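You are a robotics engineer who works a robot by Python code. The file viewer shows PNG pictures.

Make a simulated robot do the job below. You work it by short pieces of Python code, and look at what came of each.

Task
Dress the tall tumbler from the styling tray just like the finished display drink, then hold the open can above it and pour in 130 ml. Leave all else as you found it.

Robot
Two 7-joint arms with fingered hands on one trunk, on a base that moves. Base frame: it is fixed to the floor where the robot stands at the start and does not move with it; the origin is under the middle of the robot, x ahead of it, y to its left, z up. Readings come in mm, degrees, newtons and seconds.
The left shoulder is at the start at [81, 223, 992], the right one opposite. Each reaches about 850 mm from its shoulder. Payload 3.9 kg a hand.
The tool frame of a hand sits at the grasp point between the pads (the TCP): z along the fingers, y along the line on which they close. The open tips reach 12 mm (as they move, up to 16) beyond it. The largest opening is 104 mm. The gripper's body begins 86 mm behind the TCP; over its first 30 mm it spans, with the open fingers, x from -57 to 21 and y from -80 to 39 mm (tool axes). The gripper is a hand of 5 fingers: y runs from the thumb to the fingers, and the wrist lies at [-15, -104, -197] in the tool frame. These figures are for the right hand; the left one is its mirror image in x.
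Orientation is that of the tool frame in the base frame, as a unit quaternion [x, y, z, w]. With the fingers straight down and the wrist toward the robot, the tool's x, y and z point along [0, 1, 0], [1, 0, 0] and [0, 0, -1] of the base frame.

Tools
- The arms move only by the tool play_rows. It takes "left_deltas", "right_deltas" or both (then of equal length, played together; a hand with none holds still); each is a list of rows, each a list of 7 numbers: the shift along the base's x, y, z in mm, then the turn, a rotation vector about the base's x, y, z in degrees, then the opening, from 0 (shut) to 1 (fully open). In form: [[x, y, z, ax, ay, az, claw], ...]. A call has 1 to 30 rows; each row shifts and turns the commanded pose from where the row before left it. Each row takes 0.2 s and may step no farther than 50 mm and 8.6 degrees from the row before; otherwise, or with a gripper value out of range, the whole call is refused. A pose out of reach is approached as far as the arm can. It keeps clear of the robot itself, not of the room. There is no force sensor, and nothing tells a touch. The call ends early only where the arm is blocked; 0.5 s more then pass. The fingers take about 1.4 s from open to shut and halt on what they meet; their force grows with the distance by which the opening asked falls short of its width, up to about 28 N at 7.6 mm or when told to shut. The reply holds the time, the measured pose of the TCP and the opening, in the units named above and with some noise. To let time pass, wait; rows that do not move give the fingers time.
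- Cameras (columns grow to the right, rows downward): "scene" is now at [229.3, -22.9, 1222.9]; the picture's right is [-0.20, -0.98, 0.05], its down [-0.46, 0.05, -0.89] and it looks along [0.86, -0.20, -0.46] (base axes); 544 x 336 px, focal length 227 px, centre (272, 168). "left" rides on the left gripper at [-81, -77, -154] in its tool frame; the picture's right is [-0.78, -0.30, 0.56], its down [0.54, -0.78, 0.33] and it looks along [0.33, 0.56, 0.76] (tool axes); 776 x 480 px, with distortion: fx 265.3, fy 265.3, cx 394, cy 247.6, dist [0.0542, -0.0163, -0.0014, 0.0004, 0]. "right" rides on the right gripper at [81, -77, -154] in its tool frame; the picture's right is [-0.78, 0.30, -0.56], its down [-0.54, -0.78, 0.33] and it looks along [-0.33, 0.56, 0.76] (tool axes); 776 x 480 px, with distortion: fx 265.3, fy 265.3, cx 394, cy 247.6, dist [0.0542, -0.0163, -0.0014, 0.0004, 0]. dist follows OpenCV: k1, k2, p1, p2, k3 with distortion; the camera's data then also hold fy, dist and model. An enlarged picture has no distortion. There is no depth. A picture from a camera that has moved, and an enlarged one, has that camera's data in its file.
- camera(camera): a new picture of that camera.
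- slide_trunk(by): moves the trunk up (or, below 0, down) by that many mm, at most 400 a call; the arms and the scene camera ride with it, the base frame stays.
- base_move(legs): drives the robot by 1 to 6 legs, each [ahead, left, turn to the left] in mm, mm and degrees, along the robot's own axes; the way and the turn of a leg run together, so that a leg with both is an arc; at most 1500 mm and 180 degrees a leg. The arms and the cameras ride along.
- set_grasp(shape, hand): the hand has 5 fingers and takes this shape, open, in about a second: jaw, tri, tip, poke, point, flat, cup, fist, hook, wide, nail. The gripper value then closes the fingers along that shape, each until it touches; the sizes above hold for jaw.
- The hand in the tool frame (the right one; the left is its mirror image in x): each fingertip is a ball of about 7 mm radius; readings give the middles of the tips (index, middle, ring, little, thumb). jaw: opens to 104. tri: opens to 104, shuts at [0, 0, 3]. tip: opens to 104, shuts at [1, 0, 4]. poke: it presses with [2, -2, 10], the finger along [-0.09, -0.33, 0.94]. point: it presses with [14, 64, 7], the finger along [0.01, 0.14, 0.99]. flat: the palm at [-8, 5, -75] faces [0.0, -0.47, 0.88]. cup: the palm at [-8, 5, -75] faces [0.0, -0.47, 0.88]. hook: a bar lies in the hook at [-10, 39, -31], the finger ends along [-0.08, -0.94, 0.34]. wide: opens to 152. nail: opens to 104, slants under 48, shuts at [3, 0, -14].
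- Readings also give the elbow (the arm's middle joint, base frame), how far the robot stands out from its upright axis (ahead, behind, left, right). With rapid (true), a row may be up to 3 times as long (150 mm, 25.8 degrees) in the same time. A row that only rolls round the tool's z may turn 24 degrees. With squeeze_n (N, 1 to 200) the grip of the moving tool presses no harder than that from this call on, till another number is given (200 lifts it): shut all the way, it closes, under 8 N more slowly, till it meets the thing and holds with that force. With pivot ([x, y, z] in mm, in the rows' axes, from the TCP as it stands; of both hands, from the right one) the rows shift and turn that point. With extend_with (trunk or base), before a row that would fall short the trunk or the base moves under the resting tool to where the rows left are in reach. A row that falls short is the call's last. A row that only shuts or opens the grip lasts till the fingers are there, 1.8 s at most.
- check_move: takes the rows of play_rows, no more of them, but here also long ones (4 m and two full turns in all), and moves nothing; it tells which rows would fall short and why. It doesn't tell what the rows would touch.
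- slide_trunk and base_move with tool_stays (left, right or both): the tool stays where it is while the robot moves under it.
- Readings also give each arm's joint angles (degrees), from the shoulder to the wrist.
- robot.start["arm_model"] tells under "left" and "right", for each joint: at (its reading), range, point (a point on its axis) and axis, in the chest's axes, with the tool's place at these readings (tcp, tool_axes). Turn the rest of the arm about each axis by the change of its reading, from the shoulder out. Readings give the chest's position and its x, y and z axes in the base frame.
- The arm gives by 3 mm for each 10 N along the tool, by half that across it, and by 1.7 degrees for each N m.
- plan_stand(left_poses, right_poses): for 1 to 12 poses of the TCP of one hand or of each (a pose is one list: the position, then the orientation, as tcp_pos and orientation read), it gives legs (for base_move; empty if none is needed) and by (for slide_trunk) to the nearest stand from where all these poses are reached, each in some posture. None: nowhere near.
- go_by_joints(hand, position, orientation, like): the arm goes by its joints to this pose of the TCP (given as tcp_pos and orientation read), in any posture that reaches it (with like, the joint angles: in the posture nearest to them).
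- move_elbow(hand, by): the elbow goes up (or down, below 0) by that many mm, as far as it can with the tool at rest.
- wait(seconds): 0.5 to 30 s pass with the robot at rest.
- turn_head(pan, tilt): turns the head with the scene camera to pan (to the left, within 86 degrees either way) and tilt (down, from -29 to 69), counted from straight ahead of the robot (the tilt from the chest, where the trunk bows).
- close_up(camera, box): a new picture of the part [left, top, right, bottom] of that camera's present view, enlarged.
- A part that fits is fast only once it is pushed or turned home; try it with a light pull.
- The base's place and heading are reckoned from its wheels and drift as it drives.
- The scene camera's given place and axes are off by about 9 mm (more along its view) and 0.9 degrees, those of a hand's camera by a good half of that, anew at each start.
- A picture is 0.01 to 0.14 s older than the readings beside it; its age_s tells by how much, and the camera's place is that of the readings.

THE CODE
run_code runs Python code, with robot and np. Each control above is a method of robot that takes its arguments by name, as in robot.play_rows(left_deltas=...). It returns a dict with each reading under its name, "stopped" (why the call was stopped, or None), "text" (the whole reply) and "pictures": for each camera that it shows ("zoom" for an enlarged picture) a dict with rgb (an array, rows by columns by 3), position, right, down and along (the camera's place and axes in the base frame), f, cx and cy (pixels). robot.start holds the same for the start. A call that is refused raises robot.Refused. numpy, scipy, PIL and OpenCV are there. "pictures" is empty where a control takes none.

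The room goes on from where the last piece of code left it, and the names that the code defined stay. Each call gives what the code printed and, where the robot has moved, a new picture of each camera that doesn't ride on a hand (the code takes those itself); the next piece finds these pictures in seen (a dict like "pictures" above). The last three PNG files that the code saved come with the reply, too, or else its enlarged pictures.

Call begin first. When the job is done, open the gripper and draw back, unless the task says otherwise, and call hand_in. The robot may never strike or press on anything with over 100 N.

Request:
begin()

```text
The code runs in /workdir/runs/start0.
t: 0.0
left_tcp_pos: [602.0, 108.8, 1075.7]
left_orientation: [0.706, 0.708, -0.001, -0.001]
left_grip_width: 103.7
left_shape: jaw
left_fingertips: [[-5.6, 58.2, 2.8], [10.8, 59.2, 4.4], [28.1, 60.4, 0.1], [42.8, 57.4, -19.3], [-0.4, -59.3, 2.0]]
left_joint angles: [112.5, 16.1, -44.6, 78.7, 51.8, -115.3, 42.3]
left_elbow: [392.8, 300.1, 1050.2]
right_tcp_pos: [438.6, -250.5, 1081.5]
right_orientation: [0.707, 0.707, 0.0, -0.001]
right_grip_width: 103.9
right_shape: jaw
right_fingertips: [[6.2, 57.7, 2.9], [-10.9, 59.2, 4.3], [-27.7, 59.1, 0.0], [-42.9, 56.0, -18.9], [0.0, -58.8, 1.9]]
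right_joint angles: [12.3, 132.0, 38.9, 112.6, 116.9, -71.4, 45.3]
right_elbow: [105.6, -456.1, 1222.2]
trunk travel left (down, up): [-125.0, 266.0]
robot x, y, heading: [-1.0, -2.0, -0.2]
stands out: [679.0, 439.0, 378.0, 540.0]
chest position: [44.2, -1.6, 1001.9]
chest axes: [[0.968, 0.0002, -0.2509], [0.0, 1.0, 0.0009], [0.2509, -0.0008, 0.968]]
head pan, tilt: [-11.9, 13.3]
at 0 s; pictures: scene
```

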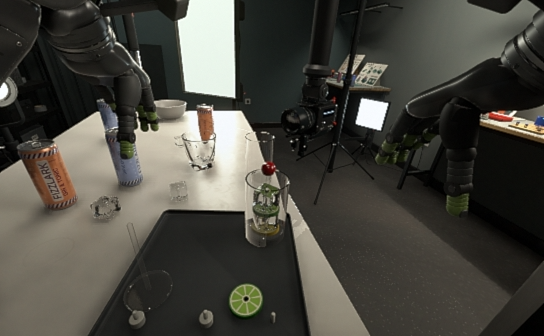

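```python
from PIL import Image
import json
print(robot.start.keys())
print(robot.start['arm_model'])
def save(p,name,scale=1):
    im=Image.fromarray(p['rgb'].astype(np.uint8))
    if scale!=1: im=im.resize((int(im.width*scale),int(im.height*scale)),Image.LANCZOS)
    im.save(name)
r=robot.camera(camera='left'); print(r['text']); L0=r['pictures']['left']; save(L0,'l.png',1.5)
r=robot.camera(camera='right'); R0=r['pictures']['right']; save(R0,'r.png',1.5)
r=robot.camera(camera='scene'); S0=r['pictures']['scene']; save(S0,'s.png',2.5)
print({k:v for k,v in S0.items() if k!='rgb'})
print({k:v for k,v in L0.items() if k!='rgb'})
```

```text
dict_keys(['stopped', 'text', 't', 'left_tcp_pos', 'left_orientation', 'left_grip_width', 'left_shape', 'left_fingertips', 'left_joint angles', 'left_elbow', 'right_tcp_pos', 'right_orientation', 'right_grip_width', 'right_shape', 'right_fingertips', 'right_joint angles', 'right_elbow', 'trunk travel left (down, up)', 'robot x, y, heading', 'stands out', 'chest position', 'chest axes', 'head pan, tilt', 'pictures', 'arm_model'])
{'left': {'at': [112.49, 16.07, -44.62, 78.72, 51.76, -115.34, 42.3], 'range': [[-66.0, 170.0], [-23.0, 147.0], [-147.0, 147.0], [2.0, 144.0], [-164.0, 164.0], [-115.0, 115.0], [-172.0, 172.0]], 'point': [[37.7, 154.4, 0.1], [37.8, 223.9, 0.0], [124.9, 251.1, 36.3], [326.5, 301.2, 135.6], [352.1, 250.5, 216.5], [368.7, 125.6, 379.1], [411.8, 125.6, 344.9]], 'axis': [[-0.0002, -1.0, 0.0008], [-0.3845, 0.0009, 0.9231], [-0.8871, -0.277, -0.3692], [0.4518, -0.6845, -0.5721], [-0.081, 0.6072, -0.7904], [-0.4181, -0.7406, -0.5261], [-0.7831, 0.0003, 0.6219]], 'slides': [False, False, False, False, False, False, False], 'tcp': [519.4, 110.5, 214.4], 'tool_axes': [[-0.0006, 1.0, -0.0013], [0.968, 0.0009, 0.2511], [0.2511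, -0.0011, -0.9679]]}, 'right': {'at': [12.27, 131.99, 38.94, 112.61, 116.91, -71.4, 45.31], 'range': [[-66.0, 170.0], [-23.0, 147.0], [-147.0, 147.0], [2.0, 144.0], [-164.0, 164.0], [-115.0, 115.0], [-172.0, 172.0]], 'point': [[37.7, -152.7, 0.4], [37.7, -222.2, 0.4], [23.5, -295.2, 64.7], [3.7, -457.1, 227.1], [70.4, -402.3, 275.3], [207.0, -263.7, 341.8], [250.1, -263.8, 307.7]], 'axis': [[-0.0002, -1.0, 0.0008], [-0.9767, 0.0, -0.2147], [-0.1438, -0.7426, 0.6541], [-0.7378, 0.5209, 0.4293], [0.6641, 0.674, 0.3235], [0.4417, -0.7029, 0.5576], [0.7835, -0.0006, -0.6214]], 'slides': [False, False, False, False, False, False, False], 'tcp': [357.7, -248.9, 177.2], 'tool_axes': [[0.0001, 1.0, -0.0008], [0.9678, 0.0001, 0.2518], [0.2518, -0.0008, -0.9678]]}}
taken
{'position': array([ 229.3,  -22.9, 1222.9]), 'right': array([-0.1991, -0.9787,  0.0507]), 'down': array([-0.4624,  0.0482, -0.8854]), 'along': array([ 0.864 , -0.1997, -0.4621]), 'f': 227.0, 'cx': 272.0, 'cy': 168.0, 'age_s': 0.016}
{'position': array([ 526.7,   28.6, 1231.6]), 'right': array([-0.2974, -0.7752, -0.5573]), 'down': array([-0.7775,  0.5355, -0.3299]), 'along': array([ 0.5541,  0.3352, -0.762 ]), 'f': 265.3, 'cx': 394.0, 'cy': 247.6, 'fy': 265.3, 'dist': array([ 0.0542, -0.0163, -0.0014,  0.0004,  0.    ]), 'model': 'radial', 'age_s': 0.038}
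at 0 s; pictures: l.png, r.png, s.png
```

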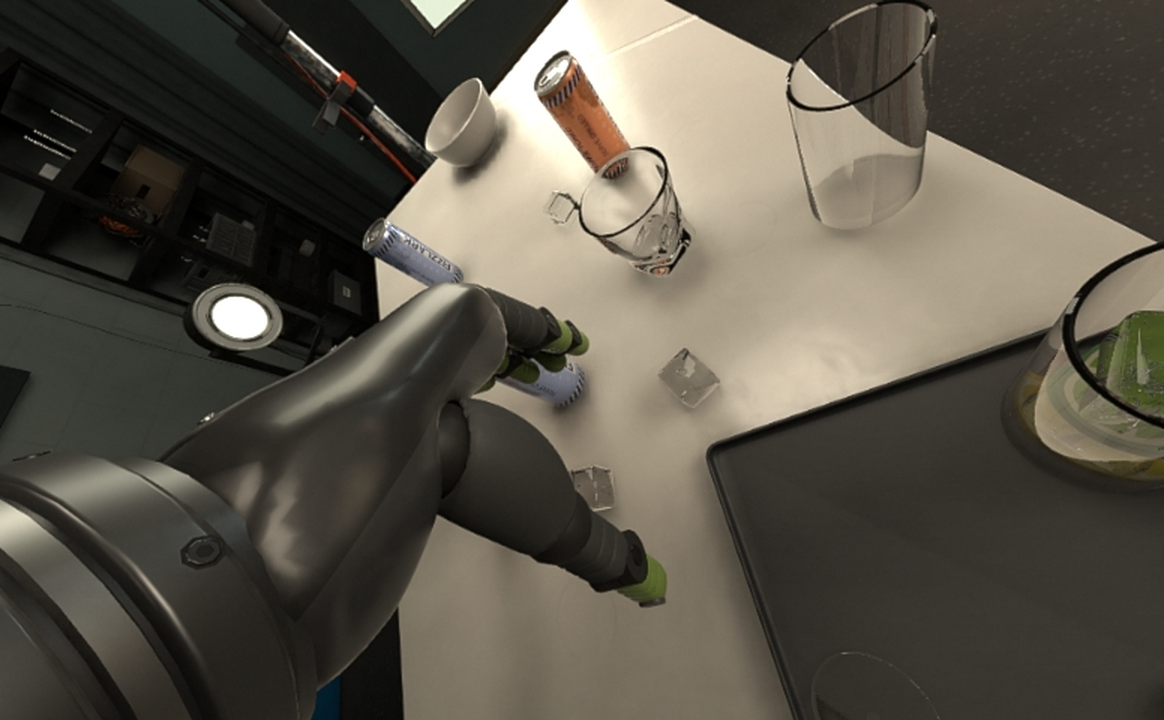

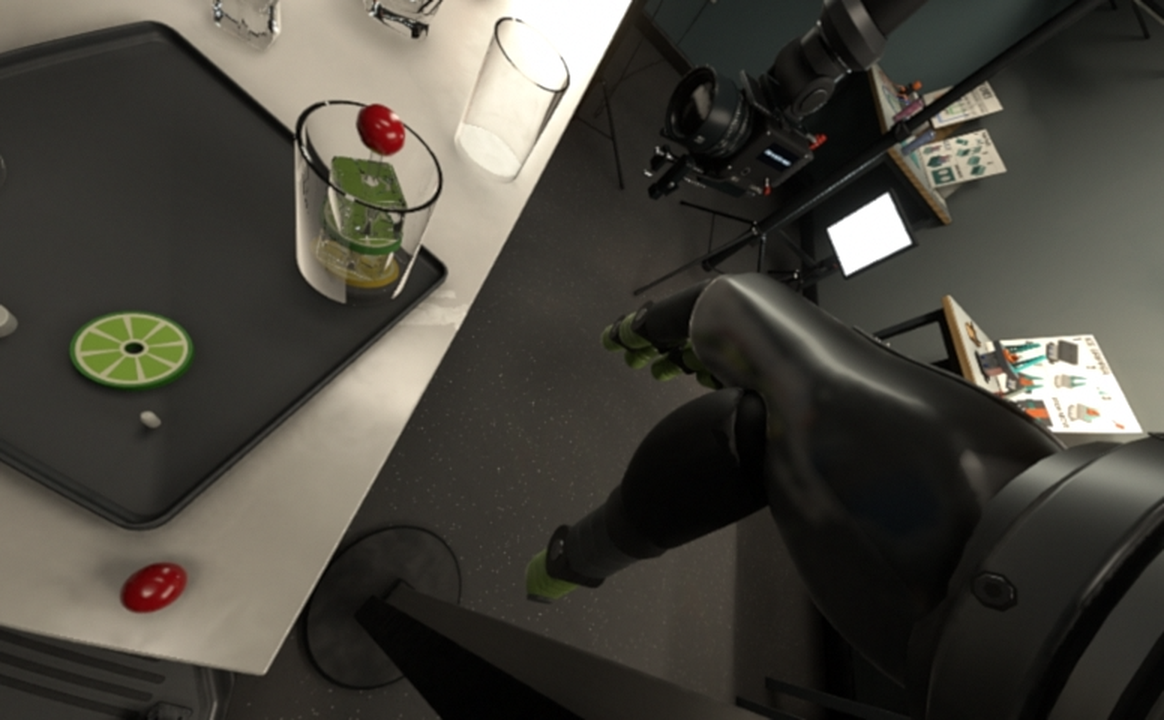

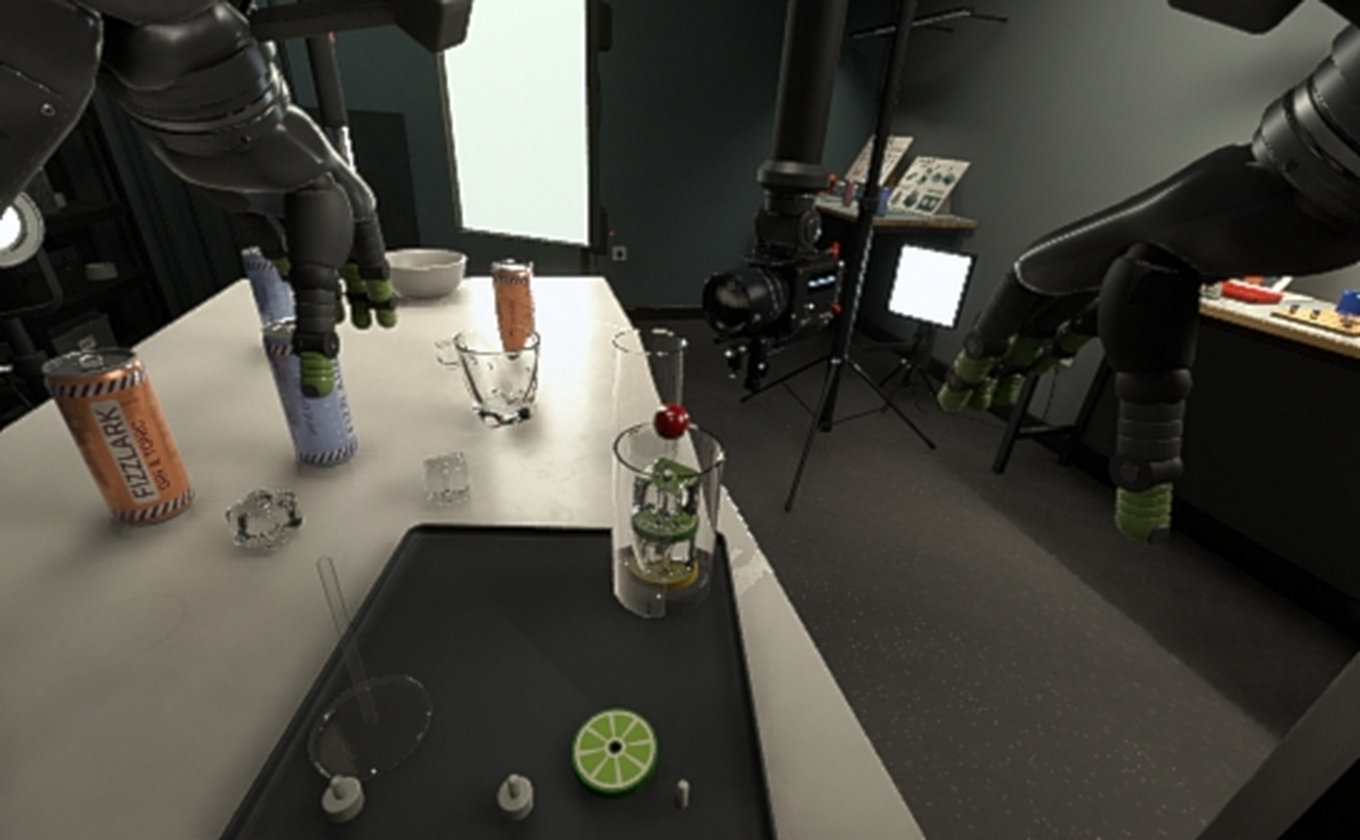

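```python
r=robot.close_up(camera='scene',box=[215,150,325,255]); save(r['pictures']['zoom'],'a.png'); print(r['pictures']['zoom']['rgb'].shape)
r=robot.close_up(camera='right',box=[160,50,330,220]); save(r['pictures']['zoom'],'b.png')
r=robot.close_up(camera='scene',box=[80,200,320,336]); save(r['pictures']['zoom'],'c.png')
```

```text
(336, 544, 3)
at 0 s; pictures: a.png, b.png, c.png
```

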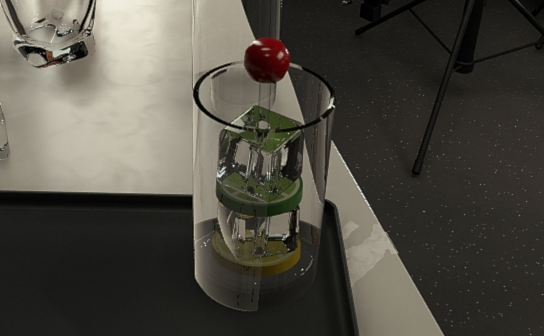

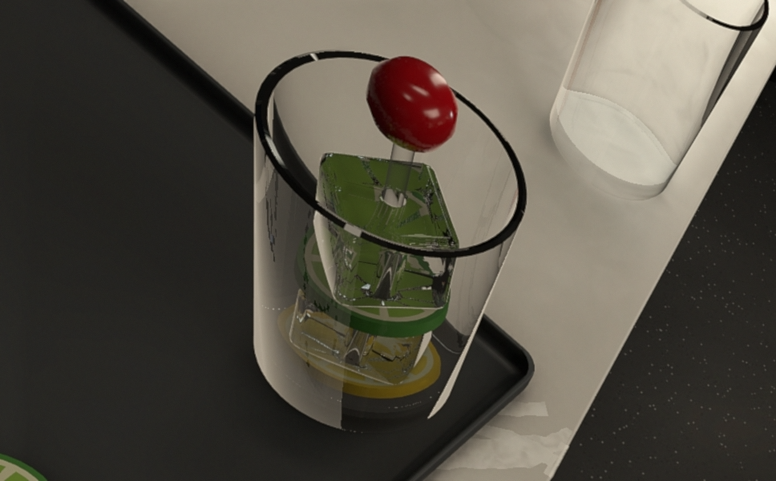

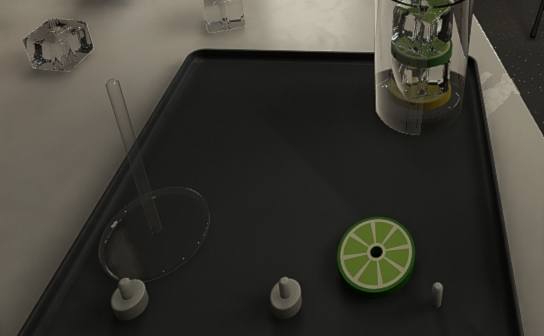

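```python
def head(pan,tilt):
    r=robot.turn_head(pan=pan,tilt=tilt)
    r=robot.camera(camera='scene')
    return r['pictures']['scene']
S1=head(0,50); save(S1,'a.png',2.5)
S2=head(35,40); save(S2,'b.png',2.5)
S3=head(10,25); save(S3,'c.png',2.5)
for S in (S1,S2,S3): print({k:v for k,v in S.items() if k!='rgb'})
```

```text
{'position': array([ 195.9,   -1.2, 1166.4]), 'right': array([-1.5e-03, -1.0e+00, -5.0e-04]), 'down': array([-0.9018,  0.0015, -0.4322]), 'along': array([ 4.322e-01, -2.000e-04, -9.018e-01]), 'f': 227.0, 'cx': 272.0, 'cy': 168.0, 'age_s': 0.047}
{'position': array([ 192.3,   53.1, 1183.3]), 'right': array([ 0.5536, -0.8202, -0.1442]), 'down': array([-0.7034, -0.3678, -0.6083]), 'along': array([ 0.4459,  0.4381, -0.7805]), 'f': 227.0, 'cx': 272.0, 'cy': 168.0, 'age_s': 0.024}
{'position': array([ 222.5,   17.2, 1202.4]), 'right': array([ 0.1702, -0.9844, -0.045 ]), 'down': array([-0.6318, -0.074 , -0.7716]), 'along': array([ 0.7562,  0.1598, -0.6346]), 'f': 227.0, 'cx': 272.0, 'cy': 168.0, 'age_s': 0.014}
at 4 s; pictures: scene, a.png, b.png, c.png
```

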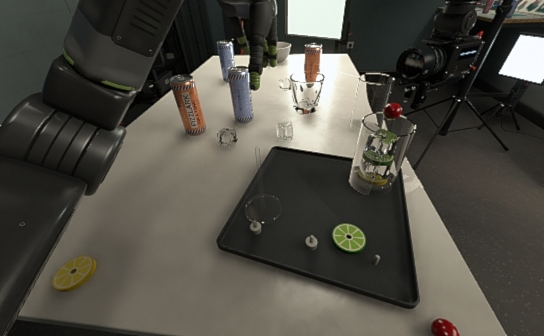

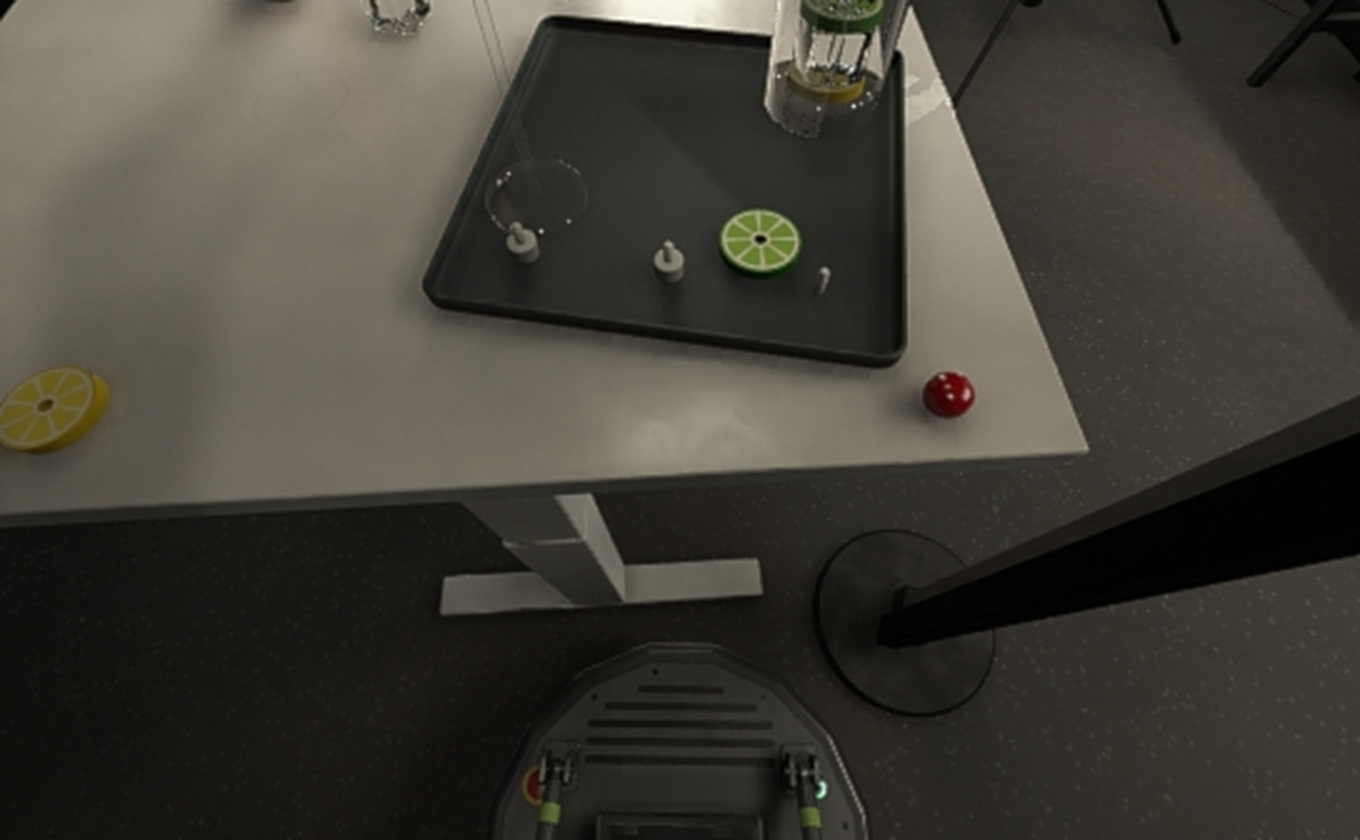

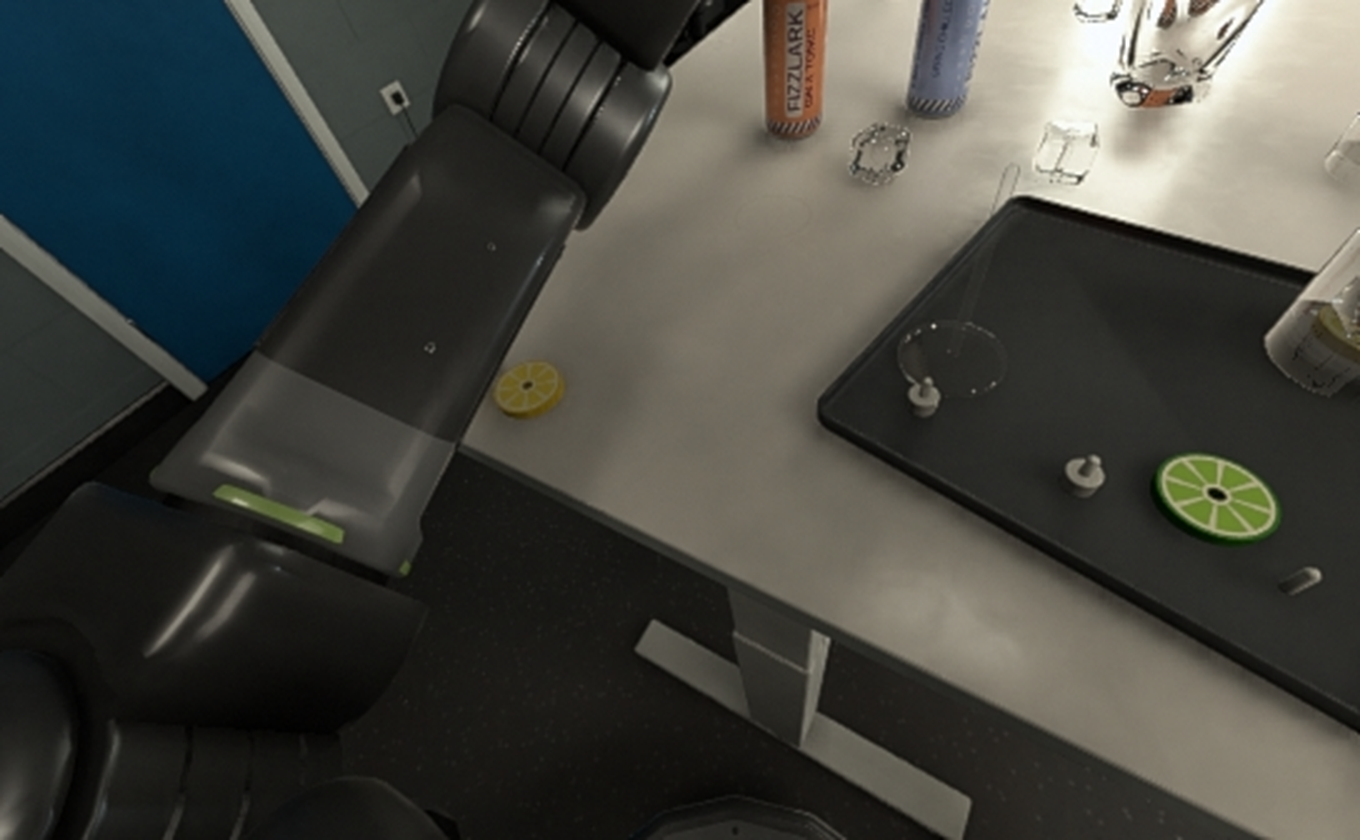

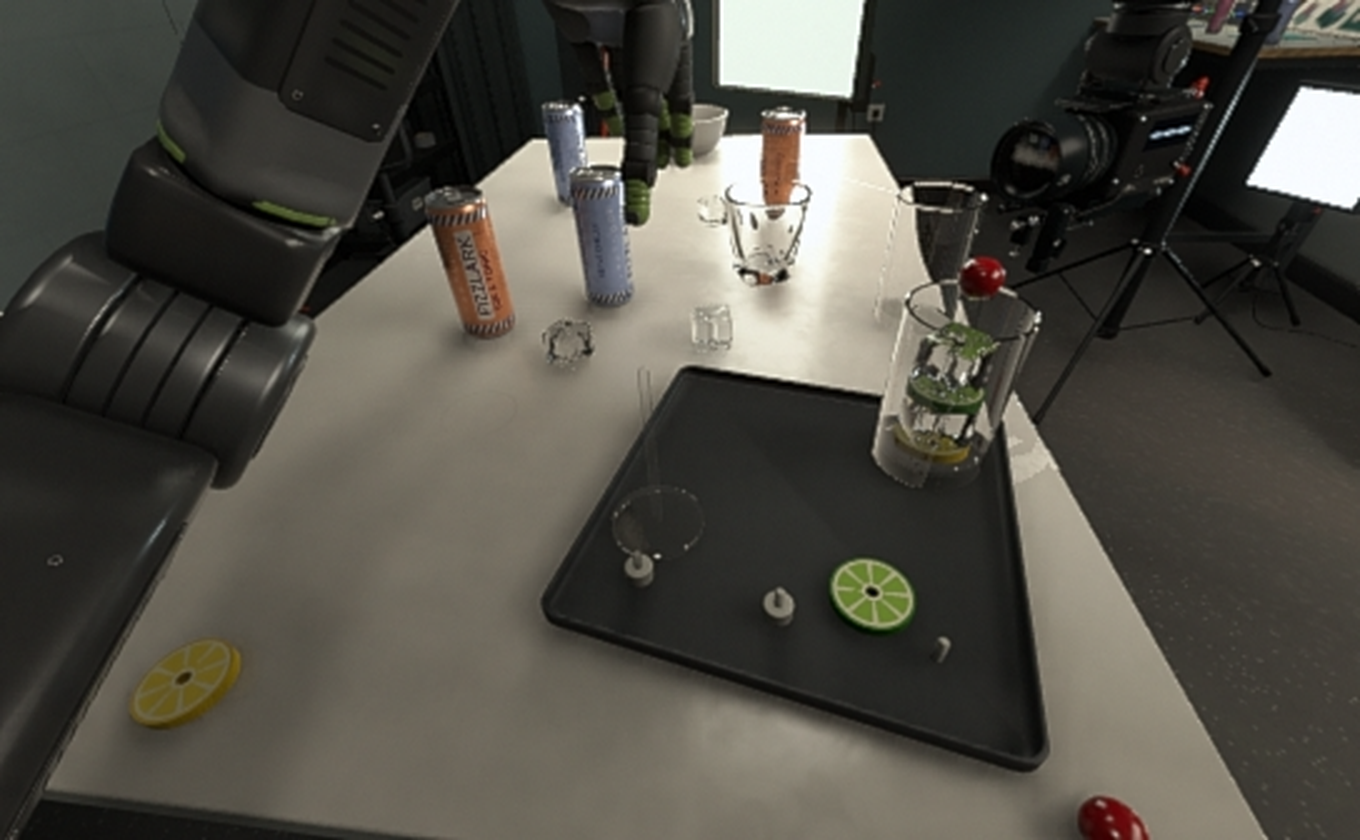

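```python
def zoom(cam,box,name=None,scale=2):
    r=robot.close_up(camera=cam,box=[int(b) for b in box]); p=r['pictures']['zoom']
    if name: save(p,name,scale)
    return p
Z1=zoom('scene',[205,105,305,165],'a.png')
Z2=zoom('scene',[160,30,290,110],'b.png')
Z3=zoom('scene',[270,30,420,140],'c.png')
```

```text
at 4 s; pictures: a.png, b.png, c.png
```

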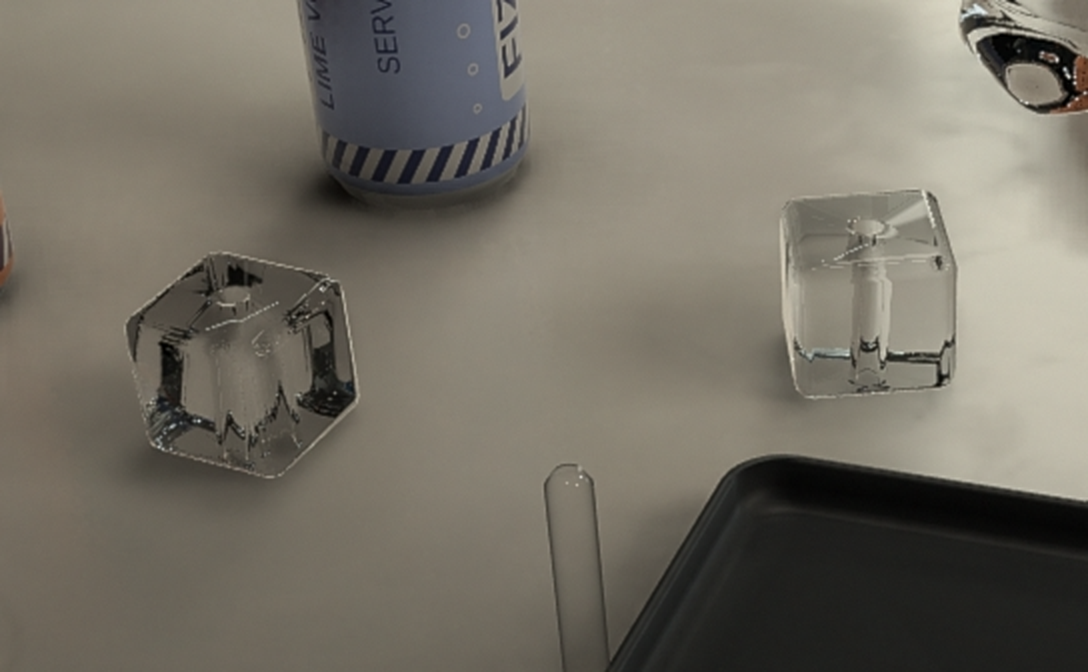

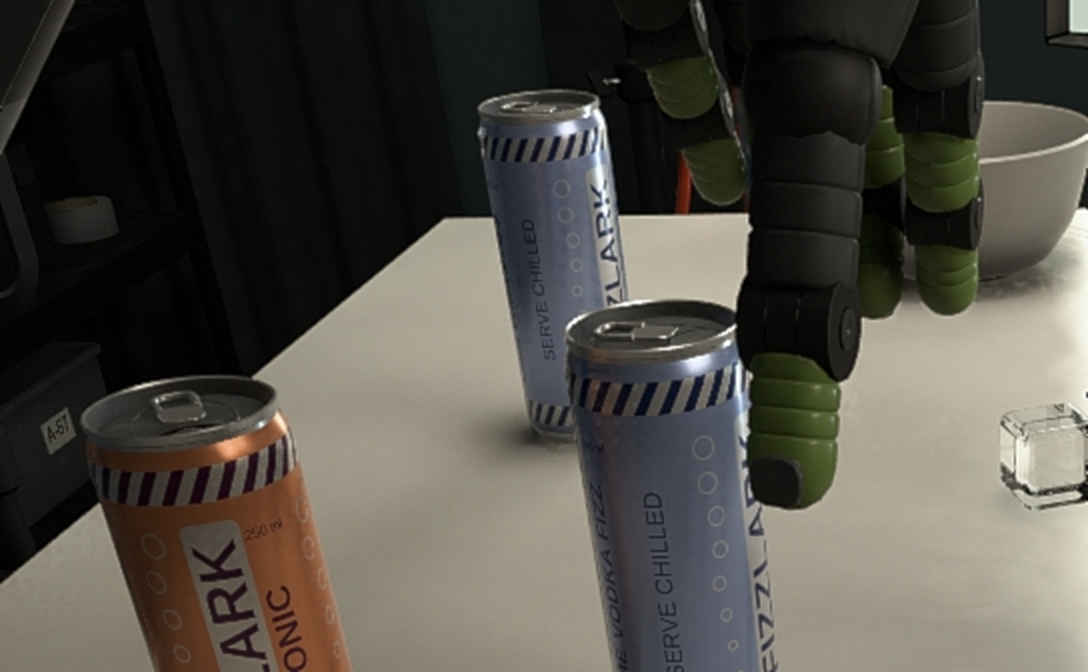

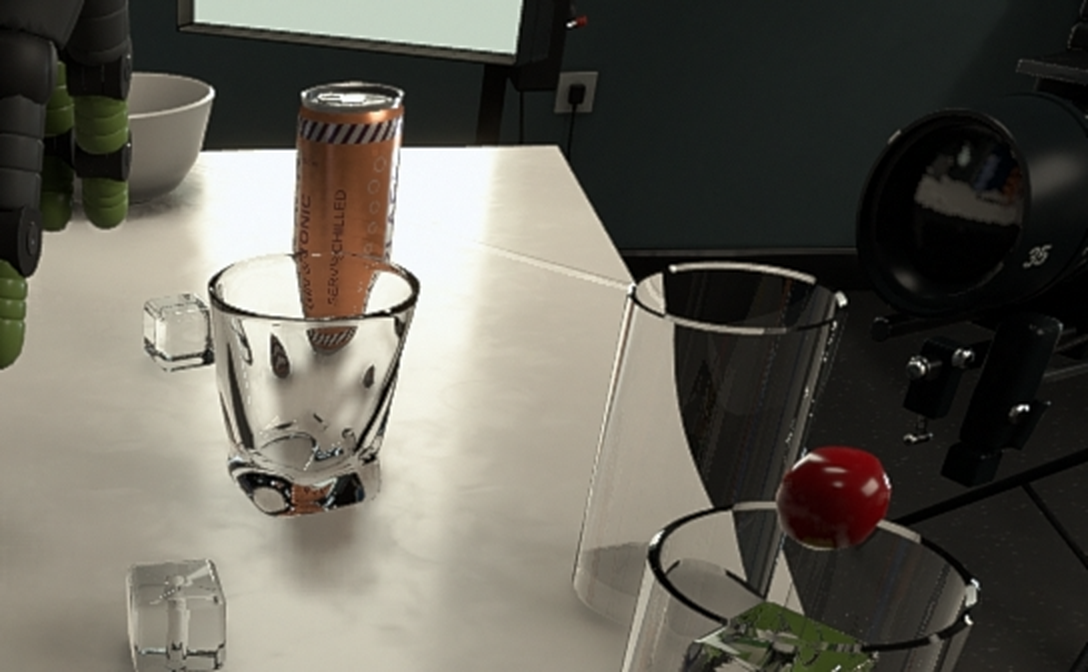

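```python
Z4=zoom('scene',[160,65,205,95],'a.png')
Z5=zoom('right',[60,355,150,425],'b.png',1.4)
Z6=zoom('scene',[200,135,330,255],'c.png')
```

```text
at 4 s; pictures: a.png, b.png, c.png
```

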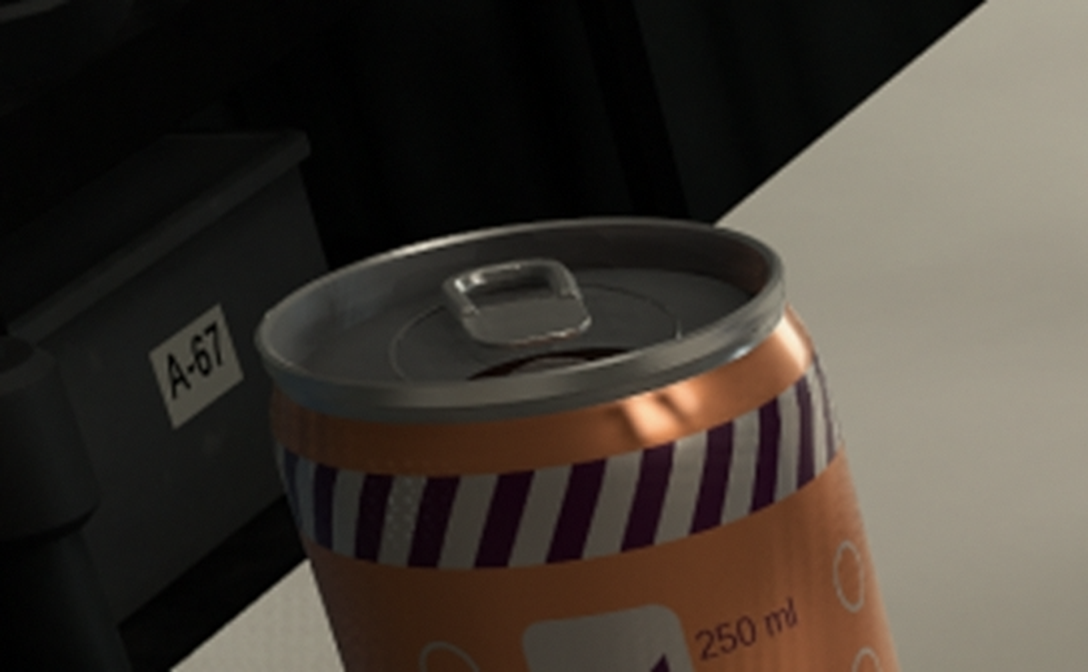

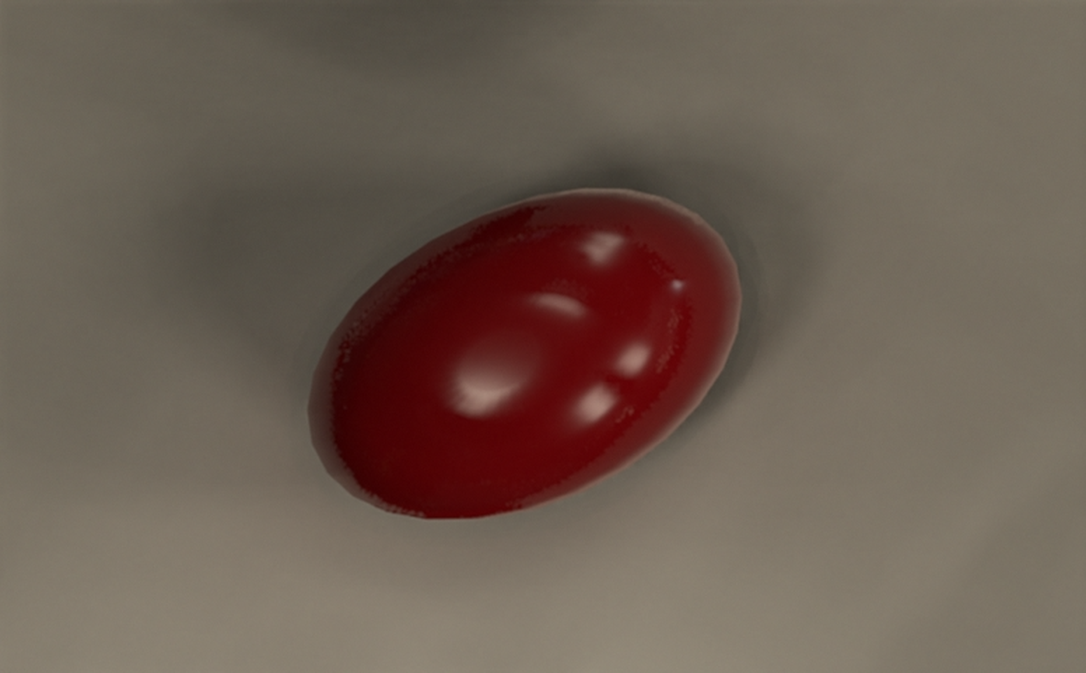

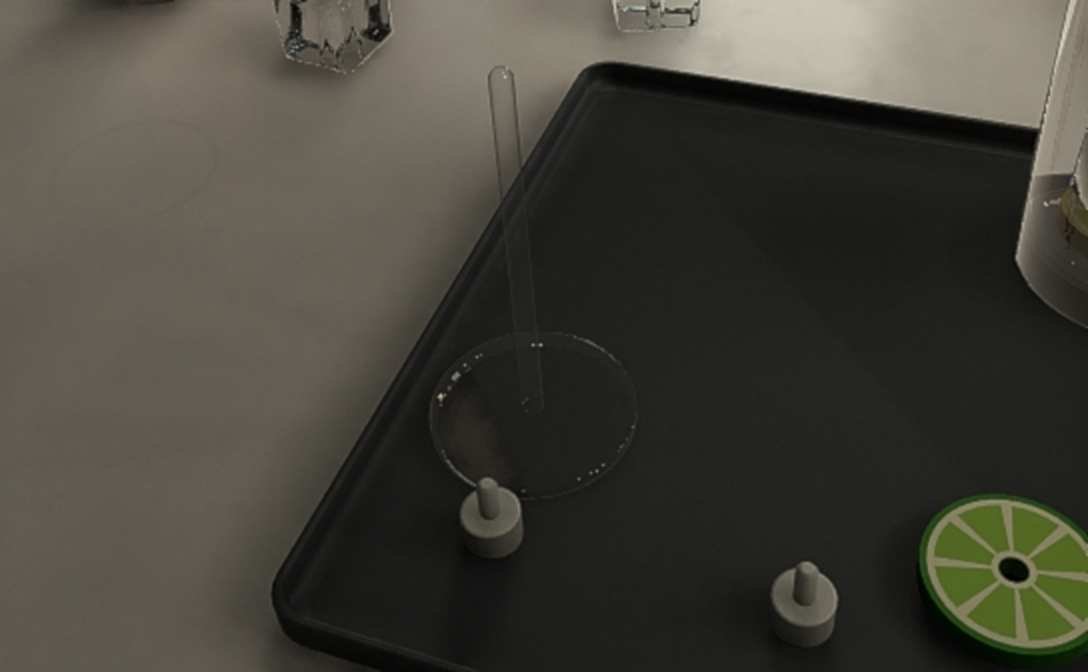

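```python
import cv2
from scipy.spatial.transform import Rotation as Rot
from scipy.optimize import least_squares
np.set_printoptions(precision=1,suppress=True,linewidth=160)
def ray(p,u,v,s=1):
    # u,v in pixel coords of image displayed with scale s
    u=(u+0.5)/s-0.5; v=(v+0.5)/s-0.5
    if 'dist' in p and p.get('dist') is not None:
        K=np.array([[p['f'],0,p['cx']],[0,p.get('fy',p['f']),p['cy']],[0,0,1]])
        x,y=cv2.undistortPoints(np.array([[[u,v]]],float),K,np.array(p['dist'])).ravel()
    else:
        x=(u-p['cx'])/p['f']; y=(v-p['cy'])/p['f']
    d=x*np.array(p['right'])+y*np.array(p['down'])+np.array(p['along'])
    return np.array(p['position'],float),d/np.linalg.norm(d)
def proj(p,X,s=1):
    X=np.atleast_2d(np.array(X,float))-p['position']
    c=np.c_[X@p['right'],X@p['down'],X@p['along']]
    x=c[:,0]/c[:,2]; y=c[:,1]/c[:,2]
    if 'dist' in p and p.get('dist') is not None:
        k1,k2,p1,p2,k3=p['dist']; r2=x*x+y*y; k=1+k1*r2+k2*r2*r2
        x,y=x*k+2*p1*x*y+p2*(r2+2*x*x), y*k+p1*(r2+2*y*y)+2*p2*x*y
    uv=np.c_[p['f']*x+p['cx'],p.get('fy',p['f'])*y+p['cy']]
    return ((uv+0.5)*s-0.5).squeeze()
def tri(rays):
    A=np.zeros((3,3));b=np.zeros(3)
    for o,d in rays:
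        M=np.eye(3)-np.outer(d,d);A+=M;b+=M@o
    X=np.linalg.solve(A,b)
    return X,np.array([np.linalg.norm(np.cross(X-o,d)) for o,d in rays])
def onz(r,z):
    o,d=r; return o+d*(z-o[2])/d[2]
print('lime',tri([ray(S0,615,747,2.5),ray(S1,760,239,2.5),ray(S2,1216,493,2.5),ray(S3,872,592,2.5),ray(R0,134,348,1.5)]))
print('cherry',tri([ray(S1,948,394,2.5),ray(R0,154,587,1.5)]))
print('disp cherry',tri([ray(S0,672,421,2.5),ray(S3,983,276,2.5),ray(R0,381,129,1.5)]))
print('cubeB',tri([ray(S0,446,477,2.5),ray(S3,711,327,2.5),ray(L0,688,378,1.5)]))
print('cubeA',tri([ray(S0,264,517,2.5),ray(S3,568,342,2.5),ray(L0,592,488,1.5)]))
print('tumbler top',tri([ray(S0,649,342,2.5),ray(S3,943,196,2.5),ray(L0,862,55,1.5),ray(R0,531,54,1.5)]))
print('lemon',tri([ray(S1,45,404,2.5),ray(S2,527,384,2.5),ray(S3,184,677,2.5)]))
print('table corner',tri([ray(S1,1088,449,2.5),ray(R0,265,673,1.5)]))
print('tray corner',tri([ray(S0,415,526,2.5),ray(S3,686,368,2.5),ray(L0,711,450,1.5),ray(R0,160,22,1.5)]))
```

```text
lime (array([420.4, -44.2, 925.3]), array([3.7, 2.5, 1.9, 1.9, 1.7]))
cherry (array([ 326.3, -129.7,  925. ]), array([0.8, 0.8]))
disp cherry (array([ 541. ,  -90.7, 1056.6]), array([1.4, 1.3, 0.3]))
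cubeB (array([680.7,  80.8, 935.4]), array([2. , 1.4, 1. ]))
cubeA (array([639.3, 204.3, 935.4]), array([5., 1., 6.]))
tumbler top (array([ 741.1, -105.5, 1035.4]), array([1.1, 4.3, 3.4, 1.2]))
lemon (array([318. , 303.5, 926.6]), array([3. , 0.8, 2.5]))
table corner (array([ 303.4, -197.3,  912.2]), array([1.8, 1.8]))
tray corner (array([621.1,  94.7, 928.9]), array([3.2, 1.4, 2.8, 0.9]))
at 4 s; pictures: none, as the robot has not moved
```

```python
print(onz(ray(S1,905,622,2.5),10))
S4=head(-55,25); save(S4,'a.png',2.5)
S5=head(-50,-20); save(S5,'b.png',2.5)
S6=head(-70,55); save(S6,'c.png',2.5)
```

```text
[ 318.4 -433.9   10. ]
at 9 s; pictures: scene, a.png, b.png, c.png
```

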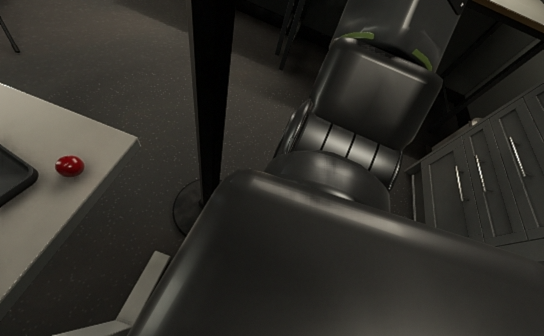

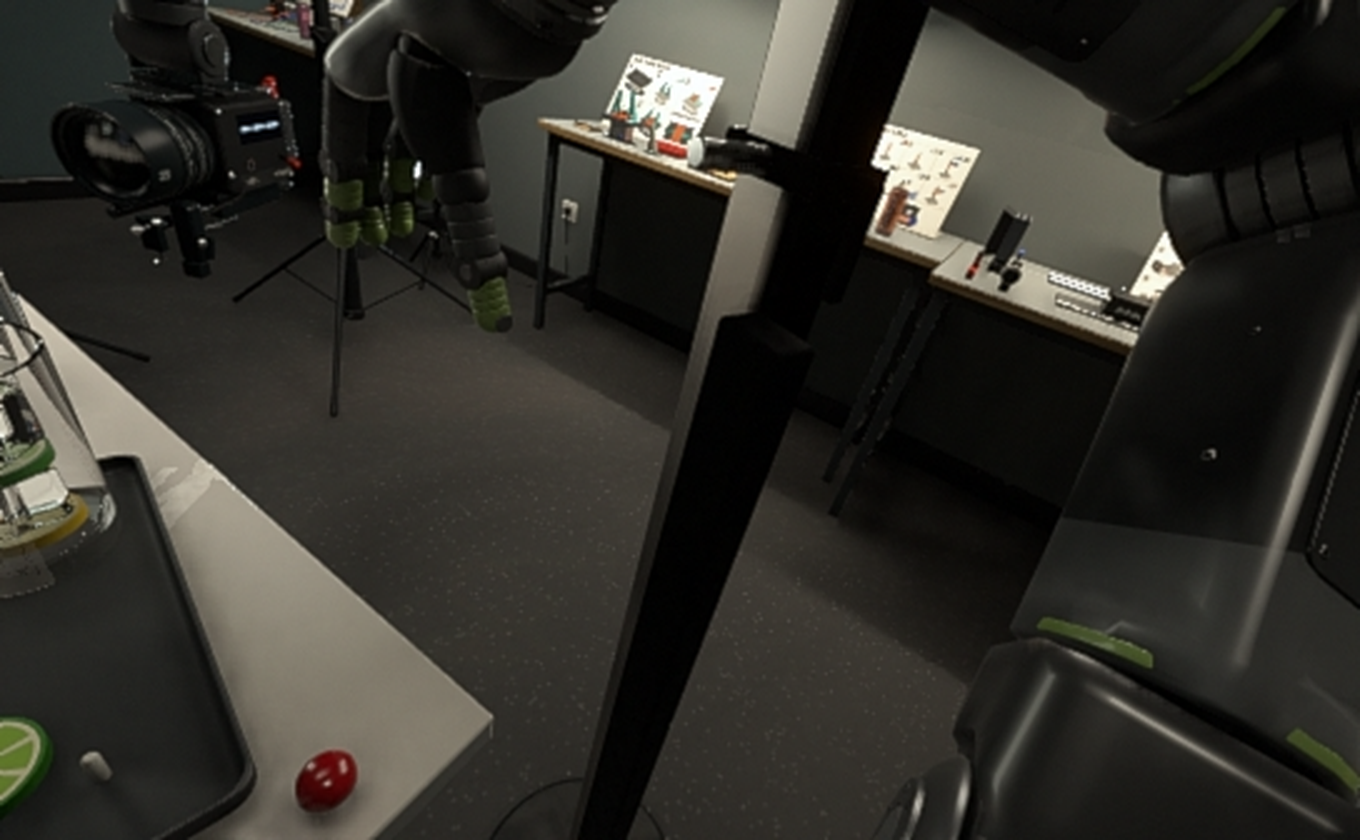

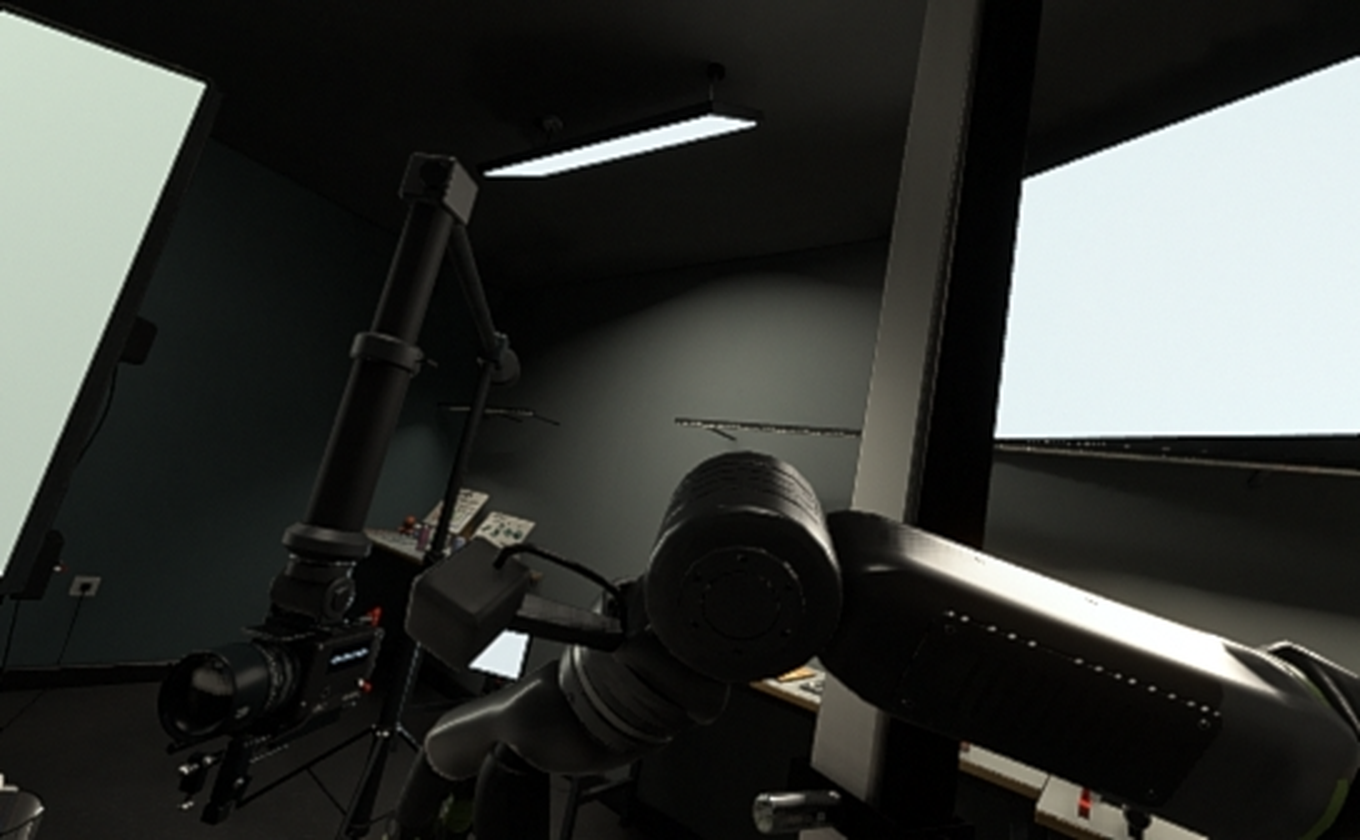

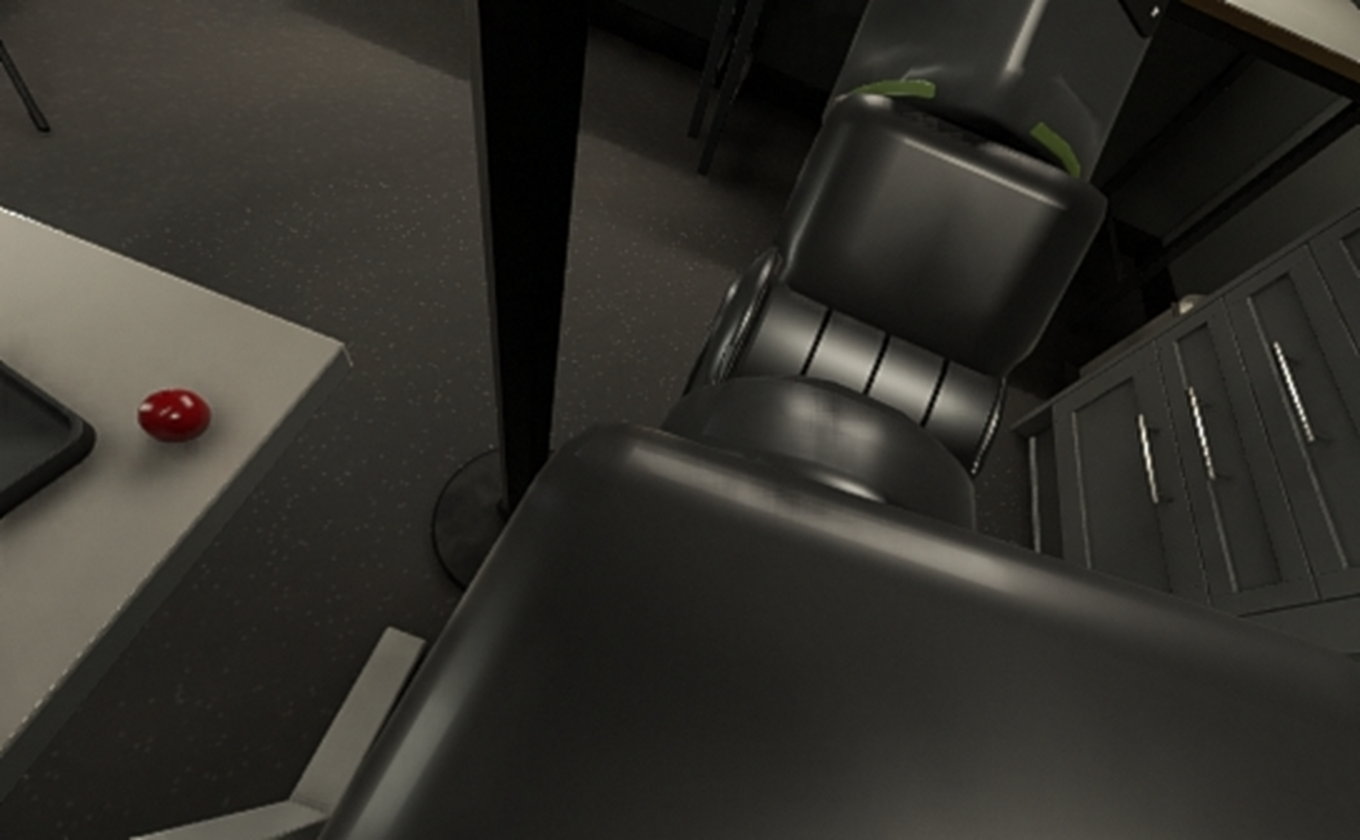

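```python
print('lens',tri([ray(S0,728,303,2.5),ray(S3,1025,160,2.5),ray(R0,697,103,1.5),ray(S4,95,150,2.5),ray(S5,195,703,2.5)]))
print('knob',tri([ray(S4,697,152,2.5),ray(S5,760,812,2.5)]))
for S,uv in [(S4,(700,300)),(S4,(810,350)),(S4,(590,800)),(S4,(640,800)),(S5,(885,250)),(S5,(1015,250)),(S6,(478,100)),(S6,(578,100)),(S1,(1360,395)),(S1,(1360,555))]:
    o,d=ray(S,*uv,2.5); print(o[:2],np.degrees(np.arctan2(d[1],d[0])), (o+d*(-434-o[1])/d[1]))
AM=robot.start['arm_model']
def fk_chest(side,q):
    m=AM[side]; R=np.eye(3); t=np.zeros(3); pts=[]; axs=[]
    for i in range(7):
        p=np.array(m['point'][i]); a=np.array(m['axis'][i]); a=a/np.linalg.norm(a)
        pts.append(R@p+t); axs.append(R@a)
        Ri=Rot.from_rotvec(a*np.radians(q[i]-m['at'][i])).as_matrix()
        t=R@(p-Ri@p)+t; R=R@Ri
    return R@np.array(m['tcp'])+t, R@np.array(m['tool_axes']).T, np.array(pts), np.array(axs)
def fk(side,q,st):
    C=np.array(st['chest axes']).T; c=np.array(st['chest position'])
    p,R,pts,axs=fk_chest(side,q)
    return C@p+c, C@R, pts@C.T+c
st=robot.wait(seconds=0.5)
for s in ('left','right'):
    p,R,pts=fk(s,st[s+'_joint angles'],st); print(p,st[s+'_tcp_pos'],st[s+'_elbow']); print(pts)
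print(st['text'])
```

```text
lens (array([1076.2, -281.1,  980.3]), array([ 4.4,  5.9,  7.8,  7. , 10.5]))
knob (array([ 337.5, -323.6, 1174.2]), array([2.9, 2.9]))
[181.3 -86.1] -60.69460725997807 [ 376.6 -434.  1063.4]
[181.3 -86.1] -73.32385788394934 [ 285.5 -434.  1064.3]
[181.3 -86.1] -62.76146498021549 [ 360.4 -434.   282.7]
[181.3 -86.1] -72.76481559187495 [ 289.2 -434.   396.5]
[198.4 -68.6] -64.77336808001427 [ 370.6 -434.  1516.8]
[198.4 -68.6] -76.69453733693237 [ 284.8 -434.  1499.9]
[137.8 -75.8] -57.32666340208212 [ 367.5 -434.   898.8]
[137.8 -75.8] -67.07814865395113 [ 289.3 -434.   933.3]
[195.9  -1.2] -68.51077917133318 [ 366.3 -434.   847.3]
[195.9  -1.2] -79.71933148576956 [ 274.4 -434.   803.1]
[ 601.4  109.5 1078.9] [602.4, 109.0, 1075.6] [392.8, 300.1, 1050.2]
[[  80.7  152.8  992.7]
 [  80.8  222.3  992.6]
 [ 174.2  249.5 1005.9]
 [ 394.2  299.7 1051.5]
 [ 439.5  249.  1123.3]
 [ 496.9  124.  1276.2]
 [ 530.   124.1 1232.3]]
[ 435.7 -250.7 1083.6] [438.9, -250.3, 1081.2] [105.6, -456.1, 1222.2]
[[  80.8 -154.3  992.7]
 [  80.8 -223.8  992.6]
 [  83.3 -296.8 1058.4]
 [ 105.  -458.9 1220.4]
 [ 181.8 -404.3 1250.4]
 [ 331.  -266.  1280.6]
 [ 364.2 -266.  1236.8]]
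t: 9.8
left_tcp_pos: [602.4, 109.0, 1075.6]
left_orientation: [0.706, 0.708, -0.001, -0.002]
left_grip_width: 103.7
left_shape: jaw
left_fingertips: [[-5.6, 58.2, 2.8], [10.8, 59.2, 4.4], [28.1, 60.4, 0.1], [42.8, 57.4, -19.3], [-0.4, -59.3, 2.0]]
left_joint angles: [112.5, 16.1, -44.7, 78.6, 51.7, -115.3, 42.2]
left_elbow: [392.8, 300.1, 1050.2]
right_tcp_pos: [438.9, -250.3, 1081.2]
right_orientation: [0.707, 0.707, 0.0, -0.001]
right_grip_width: 103.9
right_shape: jaw
right_fingertips: [[6.2, 57.7, 2.9], [-10.9, 59.2, 4.3], [-27.7, 59.1, 0.0], [-42.9, 56.0, -18.9], [0.0, -58.8, 1.9]]
right_joint angles: [12.2, 132.0, 38.9, 112.5, 116.9, -71.3, 45.3]
right_elbow: [105.6, -456.1, 1222.2]
trunk travel left (down, up): [-125.0, 266.0]
robot x, y, heading: [-1.0, -2.0, -0.2]
stands out: [680.0, 439.0, 378.0, 539.0]
chest position: [44.2, -1.6, 1001.9]
chest axes: [[0.968, 0.0002, -0.2509], [0.0, 1.0, 0.0009], [0.2509, -0.0009, 0.968]]
head pan, tilt: [-69.9, 55.0]
at 10 s; pictures: scene
```

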